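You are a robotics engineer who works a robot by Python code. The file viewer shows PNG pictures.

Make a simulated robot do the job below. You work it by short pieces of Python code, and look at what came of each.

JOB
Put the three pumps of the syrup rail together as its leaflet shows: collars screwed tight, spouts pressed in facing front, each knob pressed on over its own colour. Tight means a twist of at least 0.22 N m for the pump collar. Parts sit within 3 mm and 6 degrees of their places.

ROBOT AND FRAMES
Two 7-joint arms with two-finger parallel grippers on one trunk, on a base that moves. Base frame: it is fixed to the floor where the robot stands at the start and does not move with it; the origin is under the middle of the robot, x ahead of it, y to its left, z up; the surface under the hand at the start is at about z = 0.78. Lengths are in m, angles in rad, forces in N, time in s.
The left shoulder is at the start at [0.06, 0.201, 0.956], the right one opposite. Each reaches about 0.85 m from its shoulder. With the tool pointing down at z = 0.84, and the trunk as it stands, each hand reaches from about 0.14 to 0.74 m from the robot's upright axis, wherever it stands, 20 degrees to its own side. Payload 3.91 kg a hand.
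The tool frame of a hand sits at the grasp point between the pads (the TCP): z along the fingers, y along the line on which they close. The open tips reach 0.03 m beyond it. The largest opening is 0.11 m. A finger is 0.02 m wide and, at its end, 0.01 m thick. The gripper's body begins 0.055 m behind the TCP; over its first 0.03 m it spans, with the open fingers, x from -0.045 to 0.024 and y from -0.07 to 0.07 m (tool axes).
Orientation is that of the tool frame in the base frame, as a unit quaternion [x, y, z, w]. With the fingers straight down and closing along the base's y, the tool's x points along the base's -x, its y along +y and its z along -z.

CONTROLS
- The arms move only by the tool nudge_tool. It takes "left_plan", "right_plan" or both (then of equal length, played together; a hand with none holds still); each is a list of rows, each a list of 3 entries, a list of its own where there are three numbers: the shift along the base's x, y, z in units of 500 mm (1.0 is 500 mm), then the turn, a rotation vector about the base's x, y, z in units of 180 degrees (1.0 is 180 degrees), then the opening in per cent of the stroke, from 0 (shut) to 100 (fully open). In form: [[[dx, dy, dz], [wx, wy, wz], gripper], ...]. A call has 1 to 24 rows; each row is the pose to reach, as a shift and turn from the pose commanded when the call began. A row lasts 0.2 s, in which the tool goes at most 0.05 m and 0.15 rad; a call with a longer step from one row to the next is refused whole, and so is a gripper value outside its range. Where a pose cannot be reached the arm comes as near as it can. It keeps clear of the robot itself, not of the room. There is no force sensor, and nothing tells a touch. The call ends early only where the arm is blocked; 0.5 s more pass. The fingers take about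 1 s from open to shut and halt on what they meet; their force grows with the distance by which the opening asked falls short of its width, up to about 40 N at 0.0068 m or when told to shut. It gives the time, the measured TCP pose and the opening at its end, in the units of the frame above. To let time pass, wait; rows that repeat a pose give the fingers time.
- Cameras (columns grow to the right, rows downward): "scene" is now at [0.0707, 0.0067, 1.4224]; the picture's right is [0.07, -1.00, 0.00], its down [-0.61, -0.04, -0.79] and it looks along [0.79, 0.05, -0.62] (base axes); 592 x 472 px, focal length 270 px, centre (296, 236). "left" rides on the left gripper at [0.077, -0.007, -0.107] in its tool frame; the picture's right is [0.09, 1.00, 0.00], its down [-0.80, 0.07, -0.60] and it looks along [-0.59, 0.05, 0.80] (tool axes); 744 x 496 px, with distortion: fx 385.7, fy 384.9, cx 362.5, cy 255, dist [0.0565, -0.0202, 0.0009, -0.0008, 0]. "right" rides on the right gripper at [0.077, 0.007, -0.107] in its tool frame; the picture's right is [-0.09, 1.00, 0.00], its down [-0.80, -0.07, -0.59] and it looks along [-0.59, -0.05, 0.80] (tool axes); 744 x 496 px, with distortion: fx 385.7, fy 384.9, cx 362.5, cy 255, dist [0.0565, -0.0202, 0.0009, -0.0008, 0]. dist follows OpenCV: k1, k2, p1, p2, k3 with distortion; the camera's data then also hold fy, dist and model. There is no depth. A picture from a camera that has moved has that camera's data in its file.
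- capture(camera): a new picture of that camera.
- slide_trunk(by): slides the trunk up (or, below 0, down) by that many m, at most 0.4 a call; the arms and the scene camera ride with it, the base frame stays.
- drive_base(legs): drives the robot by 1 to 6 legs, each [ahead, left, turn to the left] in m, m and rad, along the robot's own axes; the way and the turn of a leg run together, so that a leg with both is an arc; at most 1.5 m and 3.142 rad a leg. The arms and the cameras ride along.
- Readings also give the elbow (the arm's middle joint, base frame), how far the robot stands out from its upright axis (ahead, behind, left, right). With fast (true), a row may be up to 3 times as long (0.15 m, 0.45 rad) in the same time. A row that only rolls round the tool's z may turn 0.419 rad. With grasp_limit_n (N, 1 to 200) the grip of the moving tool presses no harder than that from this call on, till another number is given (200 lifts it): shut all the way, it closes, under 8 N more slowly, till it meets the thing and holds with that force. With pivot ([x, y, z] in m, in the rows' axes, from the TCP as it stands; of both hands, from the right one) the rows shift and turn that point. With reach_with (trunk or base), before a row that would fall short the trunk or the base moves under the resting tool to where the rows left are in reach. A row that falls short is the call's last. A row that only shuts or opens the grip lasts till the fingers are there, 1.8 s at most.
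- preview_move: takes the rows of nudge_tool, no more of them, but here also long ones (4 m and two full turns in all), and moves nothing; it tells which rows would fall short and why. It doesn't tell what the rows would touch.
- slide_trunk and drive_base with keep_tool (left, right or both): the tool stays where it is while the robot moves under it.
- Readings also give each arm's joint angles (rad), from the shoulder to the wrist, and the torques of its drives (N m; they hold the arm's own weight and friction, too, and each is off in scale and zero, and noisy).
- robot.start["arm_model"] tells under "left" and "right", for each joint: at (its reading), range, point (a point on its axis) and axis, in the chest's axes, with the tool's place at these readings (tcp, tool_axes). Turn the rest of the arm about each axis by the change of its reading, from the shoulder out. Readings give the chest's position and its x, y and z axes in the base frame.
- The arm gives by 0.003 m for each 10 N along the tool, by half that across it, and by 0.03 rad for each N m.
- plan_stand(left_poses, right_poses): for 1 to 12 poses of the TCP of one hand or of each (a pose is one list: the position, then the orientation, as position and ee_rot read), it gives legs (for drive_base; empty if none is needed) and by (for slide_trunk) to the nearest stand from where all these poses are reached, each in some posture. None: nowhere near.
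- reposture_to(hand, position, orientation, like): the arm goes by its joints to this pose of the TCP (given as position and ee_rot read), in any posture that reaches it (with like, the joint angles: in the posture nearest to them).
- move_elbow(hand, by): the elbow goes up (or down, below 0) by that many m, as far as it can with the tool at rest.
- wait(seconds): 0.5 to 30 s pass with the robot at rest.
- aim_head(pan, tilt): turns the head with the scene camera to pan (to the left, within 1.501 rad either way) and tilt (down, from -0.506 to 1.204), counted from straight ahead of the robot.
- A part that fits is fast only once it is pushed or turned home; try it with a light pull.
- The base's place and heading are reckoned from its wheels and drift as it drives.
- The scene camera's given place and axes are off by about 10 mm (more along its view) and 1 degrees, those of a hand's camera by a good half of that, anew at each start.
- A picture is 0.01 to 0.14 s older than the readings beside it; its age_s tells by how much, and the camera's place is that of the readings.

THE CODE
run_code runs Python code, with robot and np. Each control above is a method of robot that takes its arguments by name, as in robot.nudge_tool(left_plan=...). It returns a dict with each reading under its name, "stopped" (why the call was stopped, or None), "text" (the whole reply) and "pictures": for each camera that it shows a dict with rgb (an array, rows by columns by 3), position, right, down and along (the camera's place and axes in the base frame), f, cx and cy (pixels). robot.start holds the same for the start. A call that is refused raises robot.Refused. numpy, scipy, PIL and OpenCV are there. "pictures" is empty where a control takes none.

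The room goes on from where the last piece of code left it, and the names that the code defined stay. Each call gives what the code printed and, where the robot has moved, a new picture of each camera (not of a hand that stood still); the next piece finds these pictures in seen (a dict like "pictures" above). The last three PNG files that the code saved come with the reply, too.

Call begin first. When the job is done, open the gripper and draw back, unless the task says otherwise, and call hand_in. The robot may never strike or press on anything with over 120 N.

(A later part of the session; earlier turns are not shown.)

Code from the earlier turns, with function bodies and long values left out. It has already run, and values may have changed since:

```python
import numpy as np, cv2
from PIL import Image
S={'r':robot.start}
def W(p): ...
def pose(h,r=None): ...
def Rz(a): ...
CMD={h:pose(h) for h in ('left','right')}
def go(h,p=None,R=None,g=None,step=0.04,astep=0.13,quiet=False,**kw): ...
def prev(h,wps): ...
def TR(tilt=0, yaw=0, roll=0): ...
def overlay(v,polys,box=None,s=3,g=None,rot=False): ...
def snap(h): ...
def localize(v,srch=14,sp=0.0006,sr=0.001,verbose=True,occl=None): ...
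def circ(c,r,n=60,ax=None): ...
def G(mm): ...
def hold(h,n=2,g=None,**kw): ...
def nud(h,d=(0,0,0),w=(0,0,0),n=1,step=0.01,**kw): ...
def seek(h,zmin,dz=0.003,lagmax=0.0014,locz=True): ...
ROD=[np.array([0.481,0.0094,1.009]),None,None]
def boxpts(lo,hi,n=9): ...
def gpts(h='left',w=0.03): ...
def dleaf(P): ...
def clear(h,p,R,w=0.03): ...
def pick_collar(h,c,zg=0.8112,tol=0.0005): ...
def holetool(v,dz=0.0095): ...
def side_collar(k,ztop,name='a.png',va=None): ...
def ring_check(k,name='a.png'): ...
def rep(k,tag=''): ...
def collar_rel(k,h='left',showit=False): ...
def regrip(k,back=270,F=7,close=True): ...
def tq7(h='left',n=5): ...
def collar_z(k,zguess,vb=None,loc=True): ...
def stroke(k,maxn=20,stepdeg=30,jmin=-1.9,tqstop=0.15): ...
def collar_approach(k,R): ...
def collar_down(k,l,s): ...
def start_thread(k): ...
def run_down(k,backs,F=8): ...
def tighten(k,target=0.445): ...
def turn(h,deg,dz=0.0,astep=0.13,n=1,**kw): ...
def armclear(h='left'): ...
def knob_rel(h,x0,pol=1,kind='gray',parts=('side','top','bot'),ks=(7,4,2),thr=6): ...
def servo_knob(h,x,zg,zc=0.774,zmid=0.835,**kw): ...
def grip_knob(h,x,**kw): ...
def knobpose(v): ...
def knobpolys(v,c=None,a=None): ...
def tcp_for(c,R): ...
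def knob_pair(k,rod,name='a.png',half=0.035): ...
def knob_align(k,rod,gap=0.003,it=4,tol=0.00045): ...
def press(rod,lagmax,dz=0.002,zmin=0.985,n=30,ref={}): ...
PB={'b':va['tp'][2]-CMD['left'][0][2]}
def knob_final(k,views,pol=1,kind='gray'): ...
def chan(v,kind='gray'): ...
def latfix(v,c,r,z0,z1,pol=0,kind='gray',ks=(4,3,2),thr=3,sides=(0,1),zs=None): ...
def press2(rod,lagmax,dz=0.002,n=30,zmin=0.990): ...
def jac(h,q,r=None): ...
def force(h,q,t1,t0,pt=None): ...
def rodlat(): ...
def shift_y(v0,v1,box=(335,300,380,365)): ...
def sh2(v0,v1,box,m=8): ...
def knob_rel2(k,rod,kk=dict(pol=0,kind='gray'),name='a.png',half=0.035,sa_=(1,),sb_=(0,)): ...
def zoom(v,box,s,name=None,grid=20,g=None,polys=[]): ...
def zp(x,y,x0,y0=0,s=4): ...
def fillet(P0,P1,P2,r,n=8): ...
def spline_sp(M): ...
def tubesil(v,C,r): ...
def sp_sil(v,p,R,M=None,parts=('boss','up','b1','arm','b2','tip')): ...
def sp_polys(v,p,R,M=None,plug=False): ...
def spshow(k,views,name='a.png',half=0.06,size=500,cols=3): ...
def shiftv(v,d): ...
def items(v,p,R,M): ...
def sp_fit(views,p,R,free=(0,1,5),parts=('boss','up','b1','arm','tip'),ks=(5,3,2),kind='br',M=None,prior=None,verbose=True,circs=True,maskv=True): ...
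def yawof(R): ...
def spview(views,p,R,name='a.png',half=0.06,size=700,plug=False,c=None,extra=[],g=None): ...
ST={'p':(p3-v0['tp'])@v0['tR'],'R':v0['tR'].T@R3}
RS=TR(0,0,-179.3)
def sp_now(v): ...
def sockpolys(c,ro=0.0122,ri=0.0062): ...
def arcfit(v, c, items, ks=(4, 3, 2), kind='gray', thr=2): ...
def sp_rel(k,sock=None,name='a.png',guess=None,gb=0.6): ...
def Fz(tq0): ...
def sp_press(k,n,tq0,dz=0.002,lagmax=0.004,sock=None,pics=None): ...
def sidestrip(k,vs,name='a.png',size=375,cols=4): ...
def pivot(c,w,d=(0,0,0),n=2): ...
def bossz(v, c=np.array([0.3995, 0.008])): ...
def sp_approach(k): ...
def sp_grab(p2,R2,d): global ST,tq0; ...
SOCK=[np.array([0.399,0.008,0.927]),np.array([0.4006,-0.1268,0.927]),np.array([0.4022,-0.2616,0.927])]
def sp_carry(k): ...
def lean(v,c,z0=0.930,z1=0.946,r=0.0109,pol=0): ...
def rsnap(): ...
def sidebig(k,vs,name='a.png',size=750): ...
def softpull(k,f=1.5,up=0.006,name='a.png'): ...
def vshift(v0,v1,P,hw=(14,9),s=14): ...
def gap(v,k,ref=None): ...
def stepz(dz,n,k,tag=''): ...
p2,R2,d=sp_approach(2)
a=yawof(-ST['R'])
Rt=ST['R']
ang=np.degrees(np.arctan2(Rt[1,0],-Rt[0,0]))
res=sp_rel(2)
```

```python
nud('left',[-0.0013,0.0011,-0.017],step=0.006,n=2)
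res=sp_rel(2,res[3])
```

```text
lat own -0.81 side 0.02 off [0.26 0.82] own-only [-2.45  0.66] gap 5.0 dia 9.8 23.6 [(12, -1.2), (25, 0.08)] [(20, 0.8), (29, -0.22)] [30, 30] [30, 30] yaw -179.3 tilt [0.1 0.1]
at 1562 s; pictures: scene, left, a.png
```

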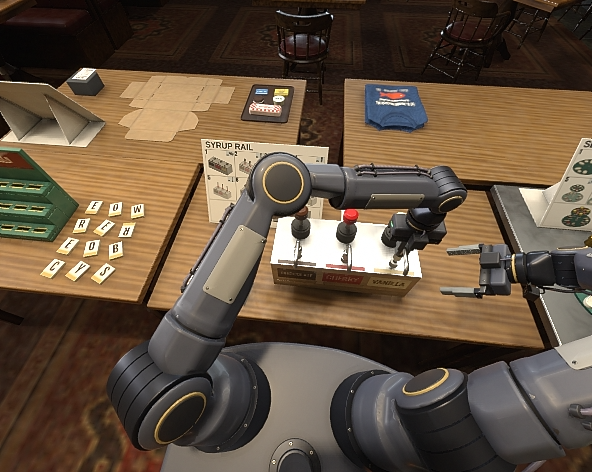

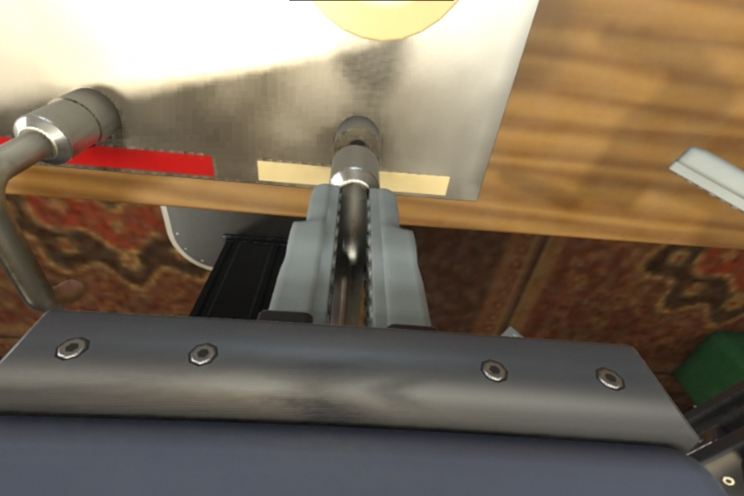

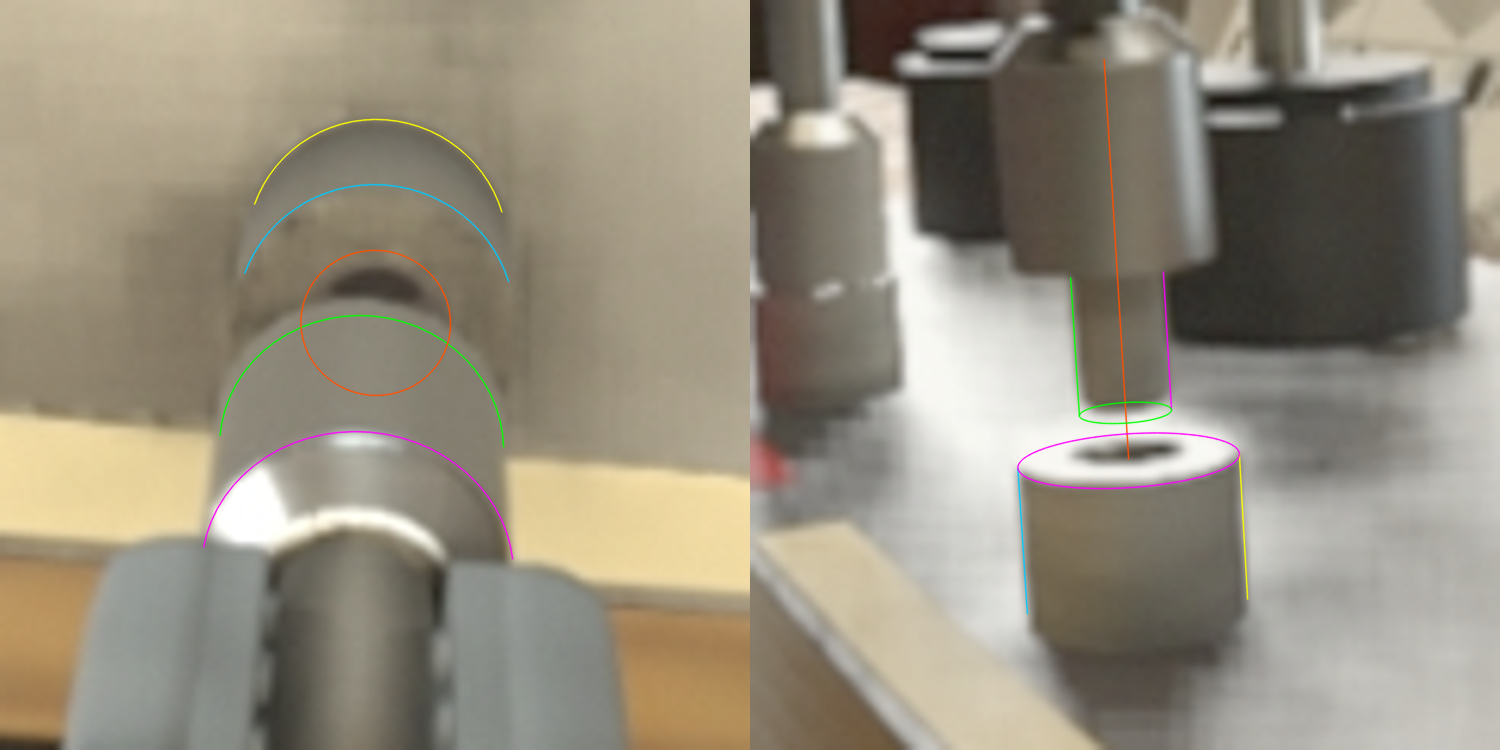

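```python
nud('left',[-0.0002,-0.0007,-0.0015],n=2)
v=snap('left'); PB['b']=(v['tp'][2]+pose('left')[0][2])/2-CMD['left'][0][2]; tq0=np.array(S['r']['left_joint torques']); print(PB)
PI=[rsnap()]
sp_press(2,11,tq0,pics=PI,lagmax=0.0032)
sidestrip(2,PI); print(CMD['left'][0])
```

```text
{'b': np.float64(-0.0012900785194158715)}
boss gap 18.2 xy [-4.1  0.9] tilt [0.1 0.2] lag -0.0 F [ 2.9  -3.27  0.9 ] w 0.0102
boss gap 16.6 xy [-4.3 -0.6] tilt [0.1 0.2] lag 0.4 F [ 1.59 -0.97  1.46] w 0.0102
boss gap 14.9 xy [-4.3 -0.3] tilt [0.1 0.2] lag 0.7 F [ 2.63 -3.22  1.11] w 0.0102
boss gap 12.5 xy [-2.6  0.5] tilt [-0.1  0.3] lag 0.2 F [ 3.83 -4.41  1.64] w 0.0102
boss gap 10.0 xy [-3.4 -0.2] tilt [-0.1  0.1] lag -0.2 F [ 2.49 -0.8   0.67] w 0.0102
boss gap 8.4 xy [-2.5  0.2] tilt [0.1 0.2] lag 0.2 F [1.15 0.13 1.4 ] w 0.0102
boss gap 6.2 xy [-3.6  0.8] tilt [0.  0.1] lag 0.0 F [ 2.76 -3.46  0.7 ] w 0.0102
boss gap 4.3 xy [-2.1 -1.3] tilt [-0.1  0.1] lag 0.1 F [ 5.14 -2.27  0.32] w 0.0102
boss gap 2.4 xy [-3.4  0.2] tilt [0.1 0.1] lag 0.2 F [ 2.67 -1.43  1.03] w 0.0102
boss gap 0.0 xy [-0.9 -0.4] tilt [0.2 0.1] lag -0.2 F [ 5.55 -1.1   0.07] w 0.0102
boss gap 0.0 xy [-0.9 -0.4] tilt [0.1 0.1] lag 1.8 F [ 8.13 -5.46  3.78] w 0.0102
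[ 0.3989 -0.2613  0.9885]
at 1568 s; pictures: scene, left, a.png
```

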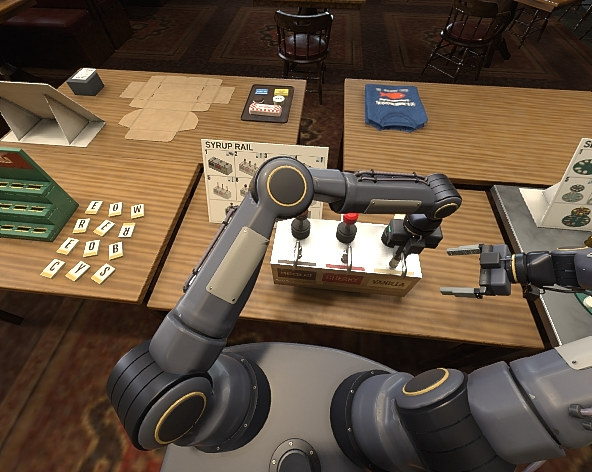

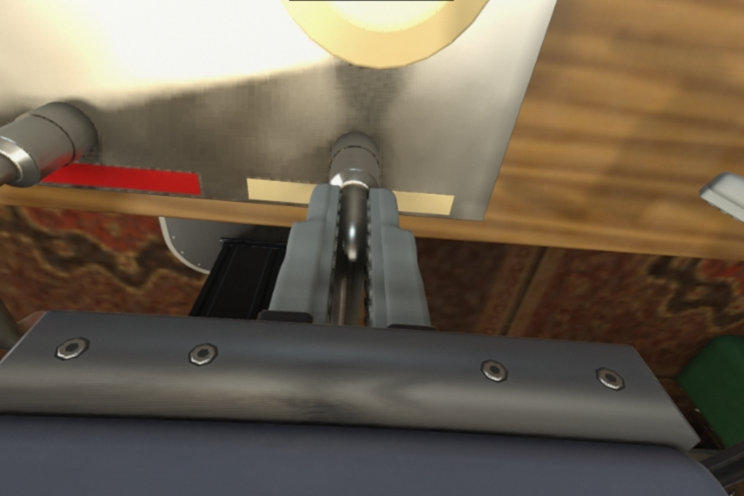

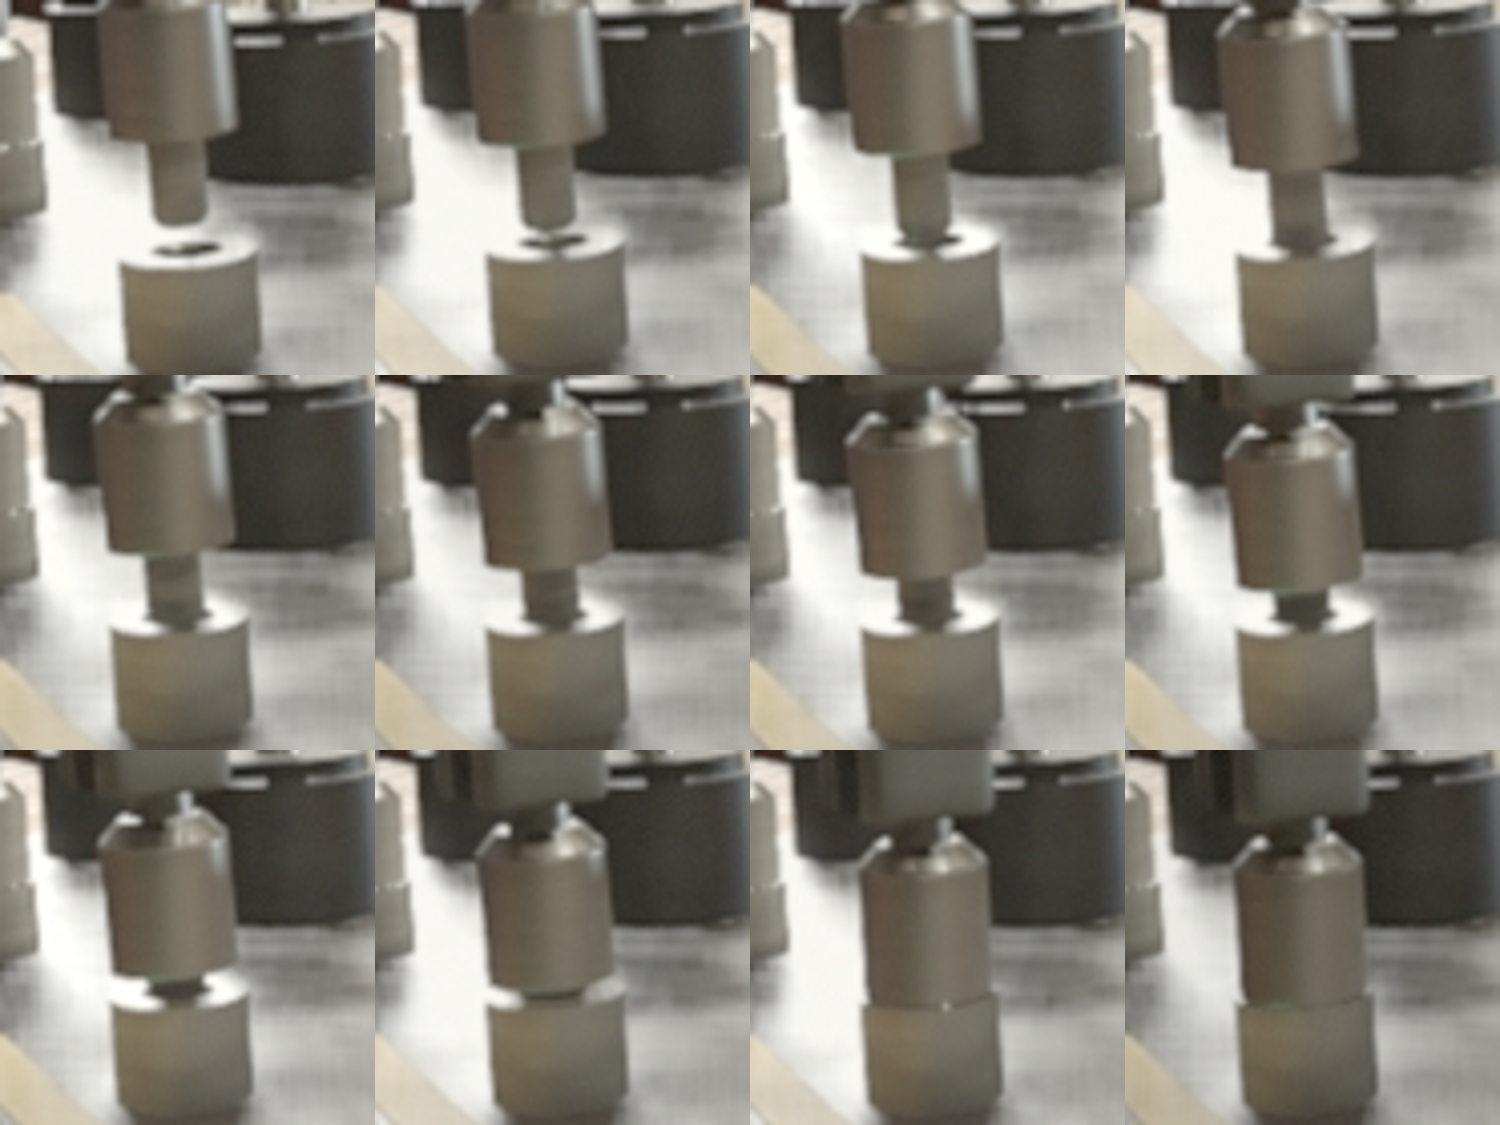

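```python
REF=PI[-1]
nud('left',[0.0008,-0.0003,0],n=2); print(Fz(tq0)[:3])
stepz(-0.0035,4,2,'press')
f=Fz(tq0)[2]
stepz(0.0048,3,2,'ease'); stepz(0.0015,1,2,'zero'); stepz(0.0007,3,2,'pull')
```

```text
[ 4.81 -0.99  4.62]
press cmd z 0.9850 read 0.9884 gap 0.17 F [ 6.68 -2.27 10.68]
press cmd z 0.9815 read 0.9884 gap 0.0 F [ 5.22 -2.94 15.83]
press cmd z 0.9780 read 0.9884 gap 0.17 F [ 4.23 -1.77 23.36]
press cmd z 0.9745 read 0.9883 gap 0.01 F [ 6.54 -2.45 31.81]
ease cmd z 0.9793 read 0.9883 gap 0.18 F [ 3.04  1.44 22.71]
ease cmd z 0.9841 read 0.9883 gap 0.36 F [ 4.12  2.18 12.48]
ease cmd z 0.9889 read 0.9884 gap 0.18 F [ 4.34 -0.5   2.04]
zero cmd z 0.9904 read 0.9884 gap 0.18 F [ 6.14 -3.16 -3.16]
pull cmd z 0.9911 read 0.9884 gap 0.18 F [ 5.82 -0.56 -2.07]
pull cmd z 0.9918 read 0.9884 gap 0.17 F [ 7.61 -2.01 -4.15]
pull cmd z 0.9925 read 0.9884 gap 0.17 F [ 7.2  -2.5  -3.72]
at 1578 s; pictures: scene
```

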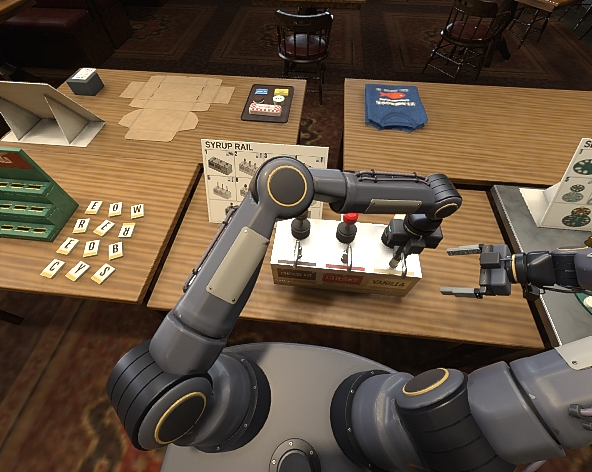

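```python
nud('left',[0.0006,0,-0.002],n=1)
stepz(-0.0057,2,2,'press'); stepz(0.0049,2,2,'ease')
hold('left',2,g=G(34)); v=rsnap(); print('gap',gap(v,2))
nud('left',[0,0,0.015],step=0.006,n=0); nud('left',[0,0,0.035],step=0.015,n=1)
va=snap('left'); vb=rsnap()
p_,R_=sp_fit([va],SOCK[2],Rz(180.7),parts=('boss','up','b1','arm'),kind='gray'); print(p_,yawof(R_))
spview([va],p_,R_,'a.png',g=0.7,half=0.07,size=800)
sidebig(2,[vb],'b.png')
```

```text
press cmd z 0.9848 read 0.9883 gap 0.35 F [ 3.73  0.84 10.76]
press cmd z 0.9791 read 0.9883 gap -0.35 F [ 6.48 -4.3  20.61]
ease cmd z 0.9840 read 0.9883 gap 0.17 F [ 5.82 -4.94 12.42]
ease cmd z 0.9889 read 0.9883 gap -0.17 F [ 5.65 -2.91  2.38]
gap 0.35
spfit d [-0.41 -1.15  0.  ] [ 0.    0.   -0.45] res 0.85 132
[ 0.4018 -0.2627  0.927 ] -179.74952834289584
at 1585 s; pictures: scene, left, a.png, b.png
```

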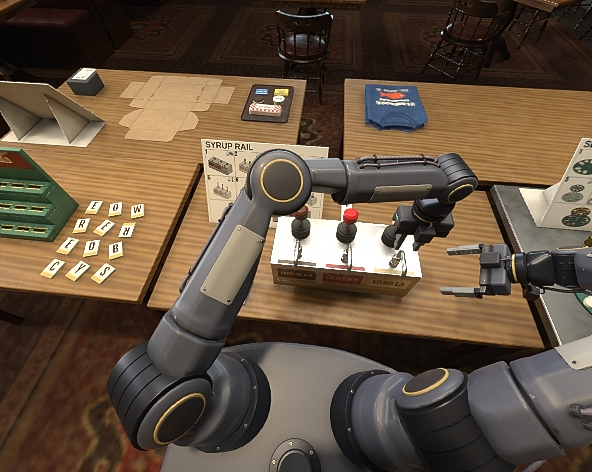

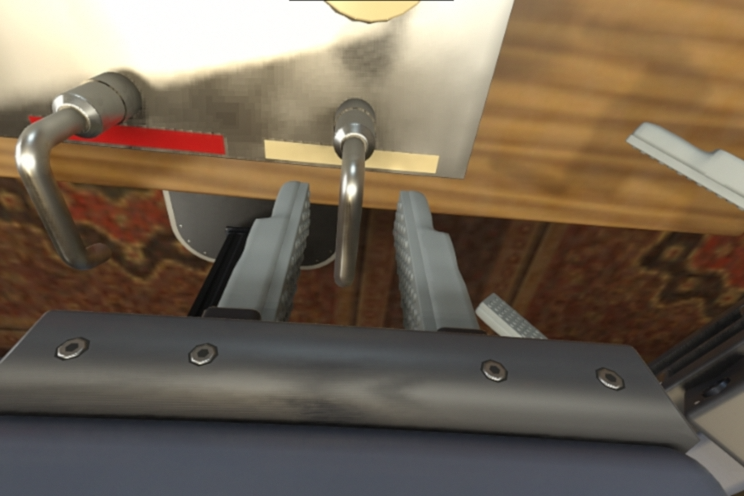

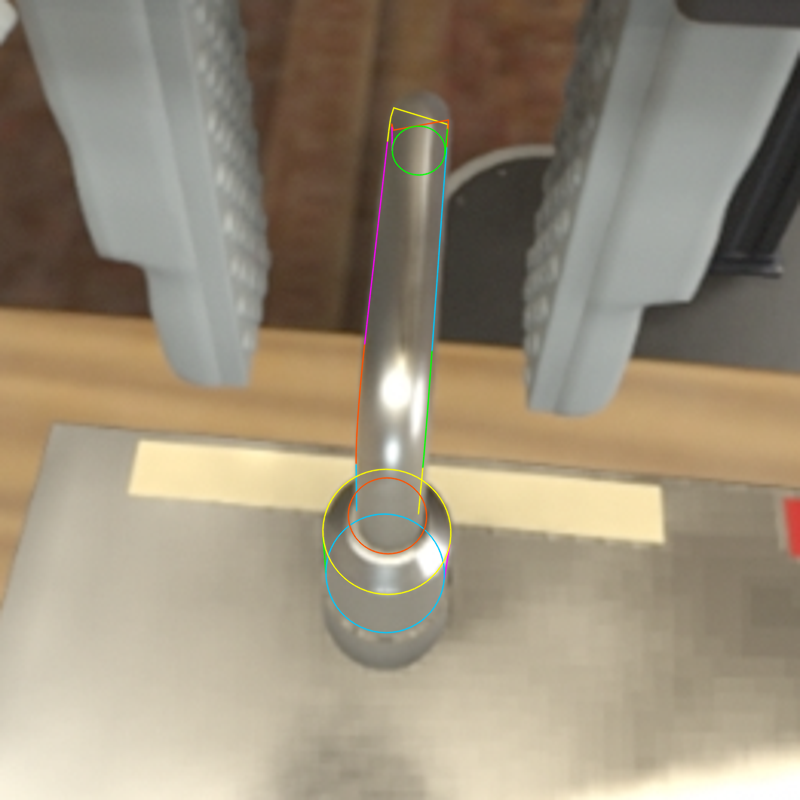

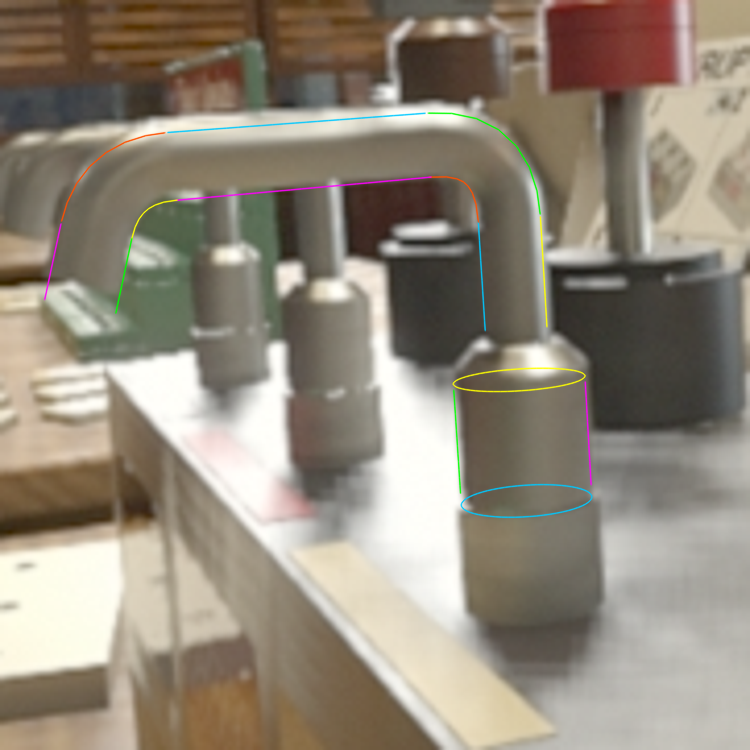

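```python
go('left',[0.39,-0.24,1.12],quiet=True)
go('left',[0.36,0.12,1.13],TR(0,0,-179),quiet=True)
go('left',None,TR(0,0,-95),quiet=True); go('left',[0.34,0.14,1.13],TR(0,0,0),g=100)
go('right',[0.33,-0.42,1.04],TR(47,72),quiet=True)
prev('left',[([0.30,0.0,1.13],TR(15,-15)),([0.30,-0.10,1.10],TR(20,-5))])
go('left',[0.31,0.0,1.13],TR(15,-15),quiet=True)
go('left',[0.33,-0.115,1.11],TR(10,-5))
FV=[localize(snap('left')),rsnap()]
polys=[]
for k in range(3):
    c=np.array([*ROD[k][:2],0.9955]); polys+=[circ(c,0.0197),circ(c+[0,0,0.0215],0.0197),circ([*ROD[k][:2],0.9115],0.0285)]
for j,v in enumerate(FV):
    pl=polys+[P for k in range(3) for P in sp_polys(v,SOCK[k],Rz(180.7))[:12]]
    Image.fromarray(overlay(v,pl,(0,0,744,400),2,0.75,rot=True)).save('ab'[j]+'.png')
```

```text
left p [0.3385 0.1396 1.1296] err mm [-1.5 -0.4 -0.4] deg [ 0.2 -0.1  0.3] w 0.1102 q [0.131, 0.199, 0.469, 1.951, -0.461, 1.175, 0.548] tq [-2.8, -7.38, 2.4, -5.96, -0.07, -0.06, -0.07]
every row is in reach
left p [ 0.3305 -0.1159  1.1105] err mm [ 0.5 -0.9  0.5] deg [ 0.2 -0.1  0.2] w 0.1102 q [-0.476, 0.672, 0.562, 1.742, -0.756, 1.143, 1.283] tq [-3.42, -11.2, 3.75, -5.69, -0.27, -0.14, 0.0]
loc n 43 d mm [ 0.17 -1.87 -0.14] deg [-0.02  0.04 -0.11] res 0.07
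at 1599 s; pictures: scene, right, left, a.png, b.png
```

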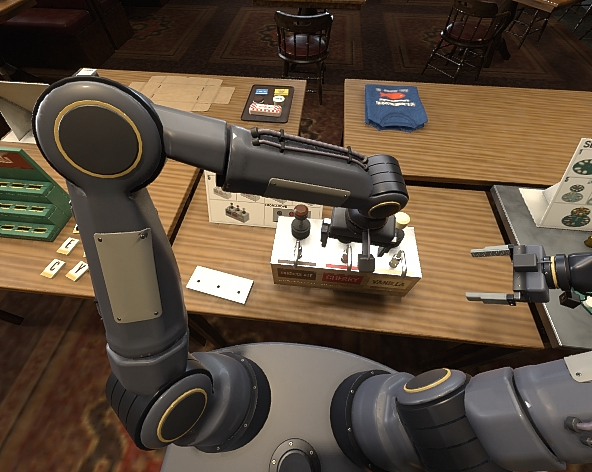

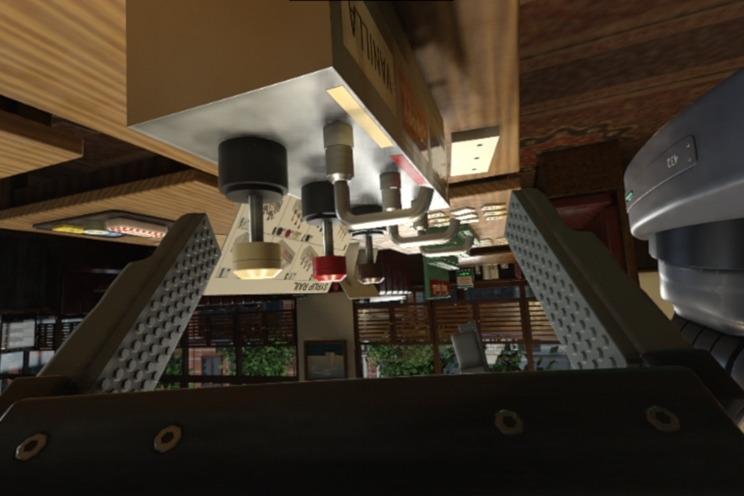

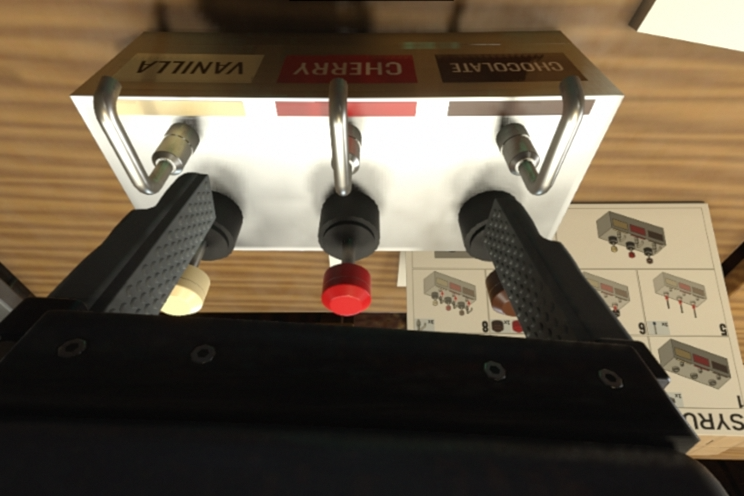

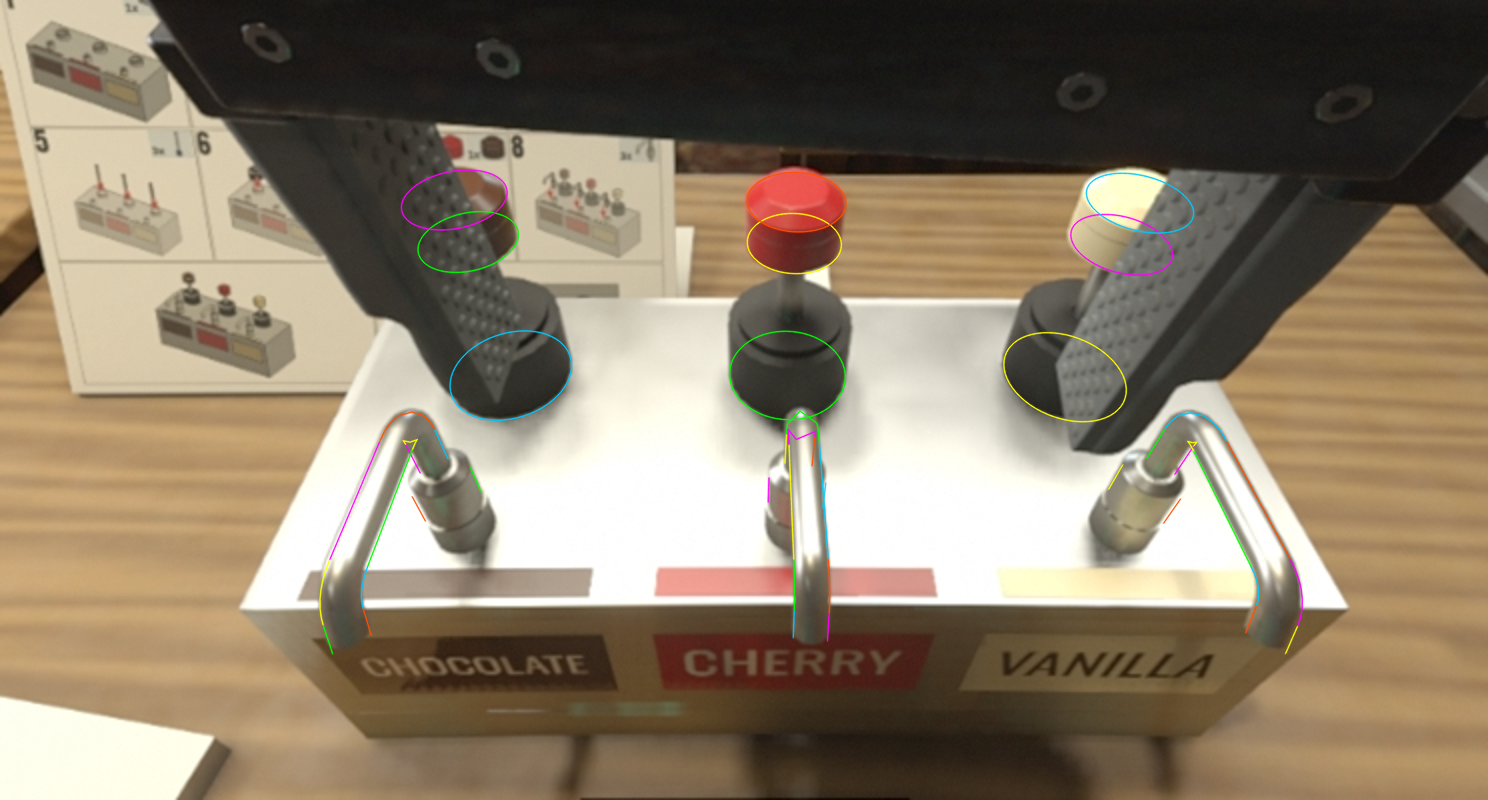

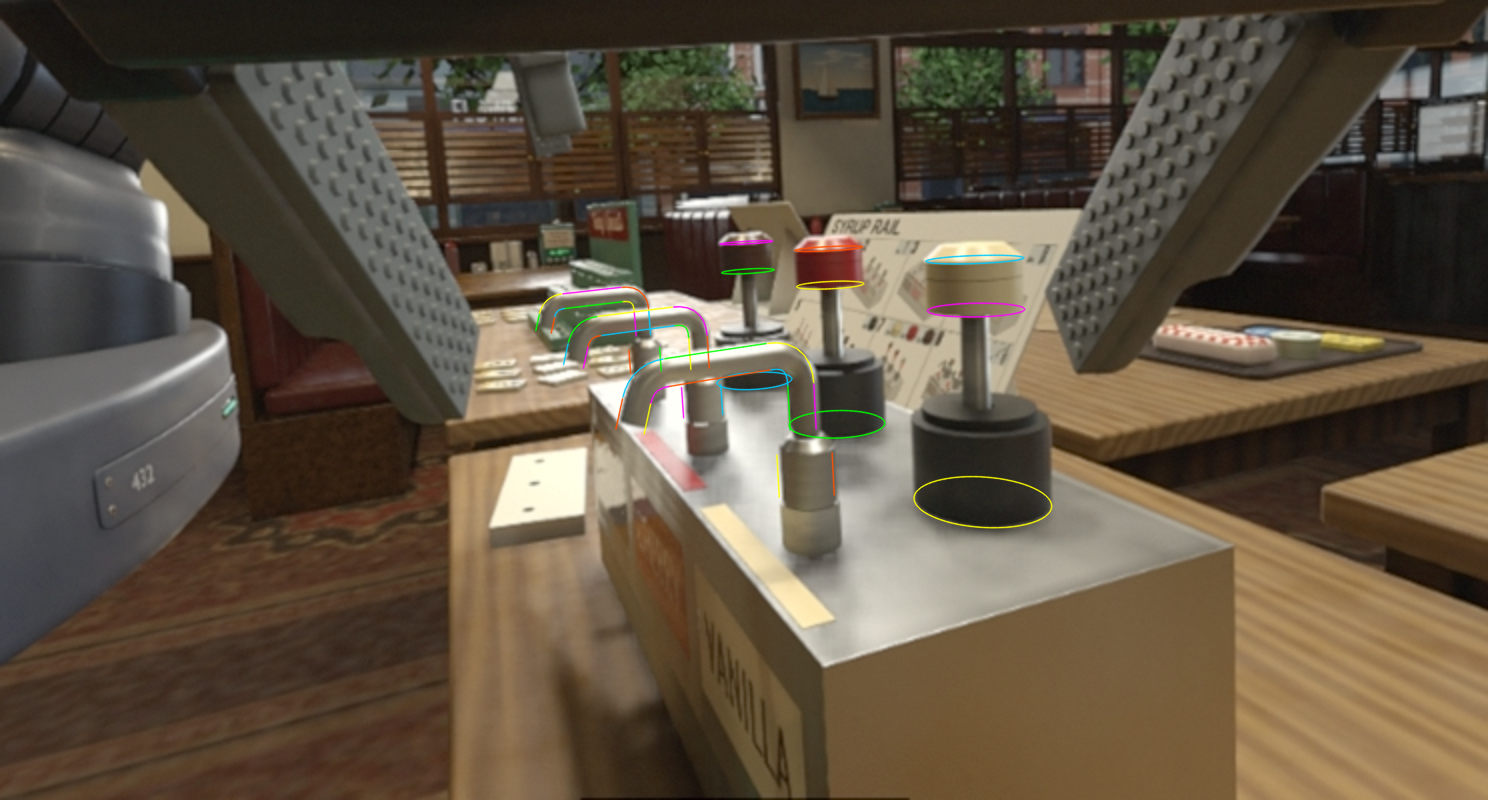

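```python
go('left',[0.31,0.05,1.15],TR(5,-5),quiet=True)
go('left',[0.30,0.32,1.15],TR(0))
go('right',[0.27,-0.46,1.13],TR(47,72))
robot.wait(seconds=5)
r=robot.capture(camera='scene'); im=r['pictures']['scene']['rgb']
Image.fromarray(im).crop((170,120,450,320)).resize((1400,1000),Image.BICUBIC).save('a.png')
print(S['r']['left_grip_width'],S['r']['right_grip_width'])
```

```text
left p [0.2984 0.3218 1.15  ] err mm [-1.6  1.8  0. ] deg [0.2 0.  0.1] w 0.1102 q [0.424, -0.054, 0.164, 1.916, -0.358, 1.203, -0.15] tq [-2.15, -6.57, 2.17, -6.56, -0.1, -0.01, 0.0]
right p [ 0.2679 -0.4596  1.1287] err mm [-2.1  0.4 -1.3] deg [-0.1 -0.1 -0.1] w 0.1096 q [1.134, 0.175, 0.14, 1.698, 0.414, 1.52, -2.363] tq [-3.01, -10.03, 1.71, -3.95, 0.37, 0.8, 0.04]
0.1102 0.1096
at 1609 s; pictures: scene, right, left, a.png
```

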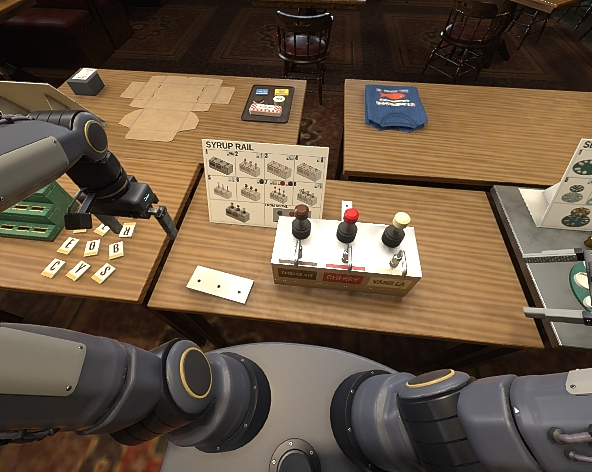

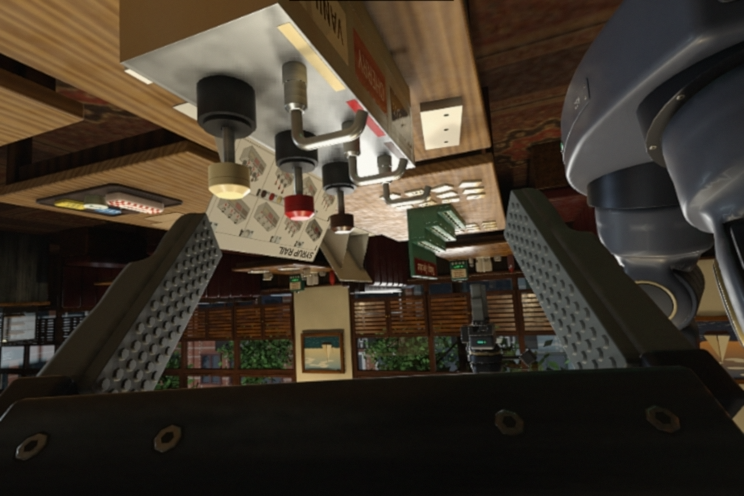

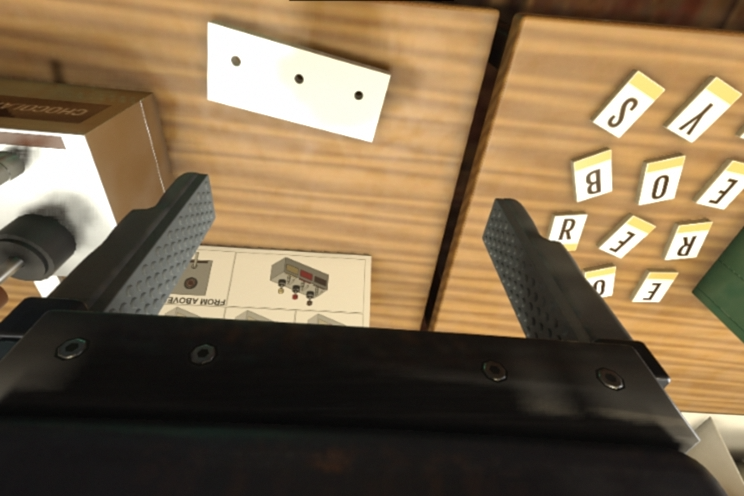

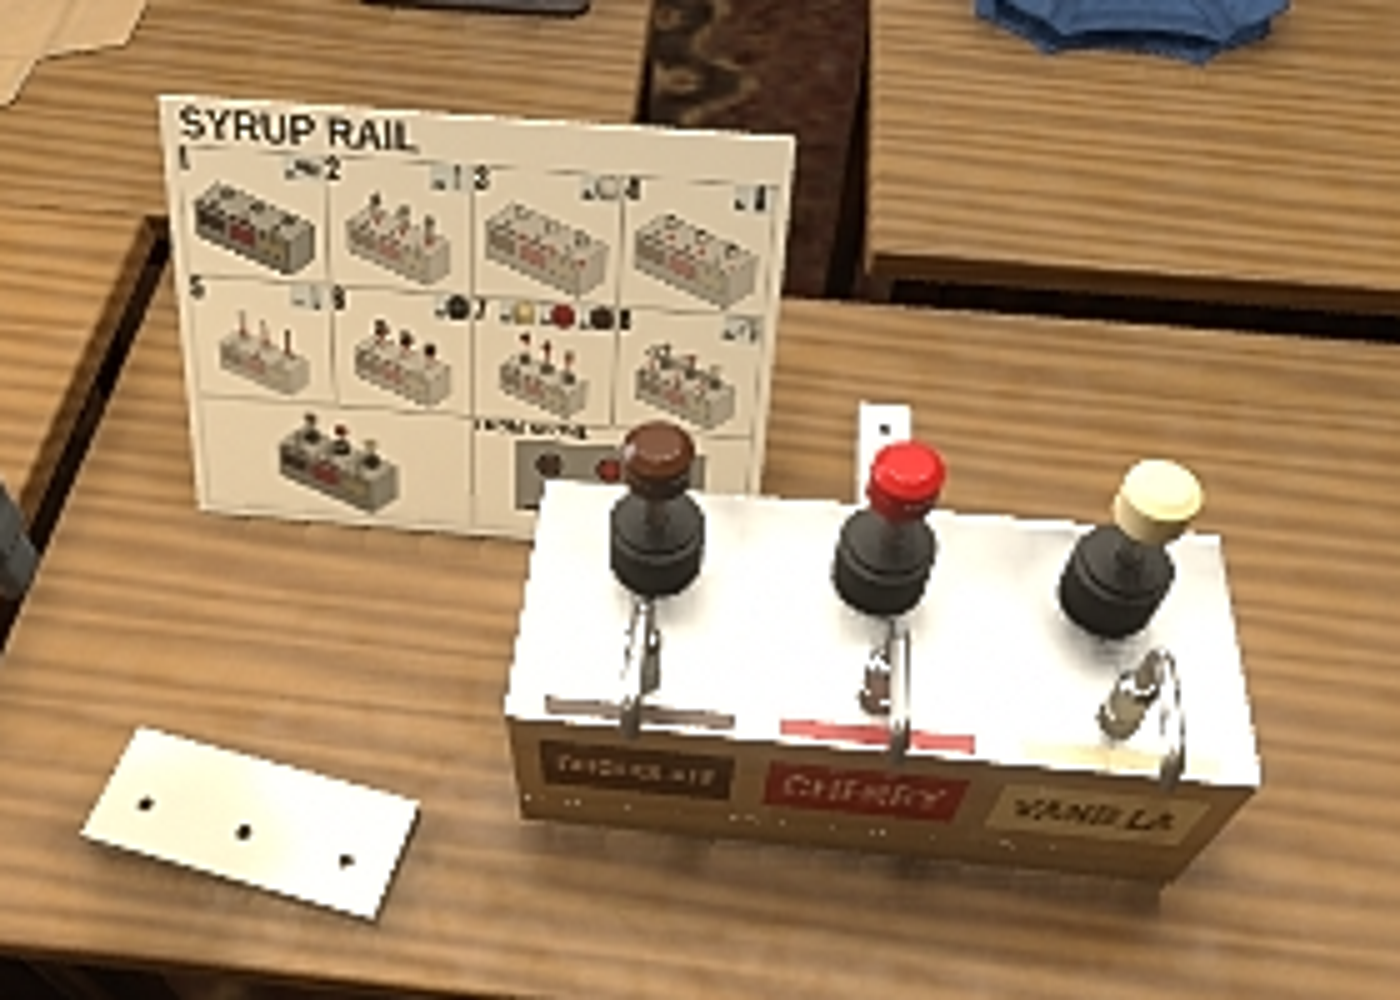

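Request:
hand_in()

```text
Handed in.
```

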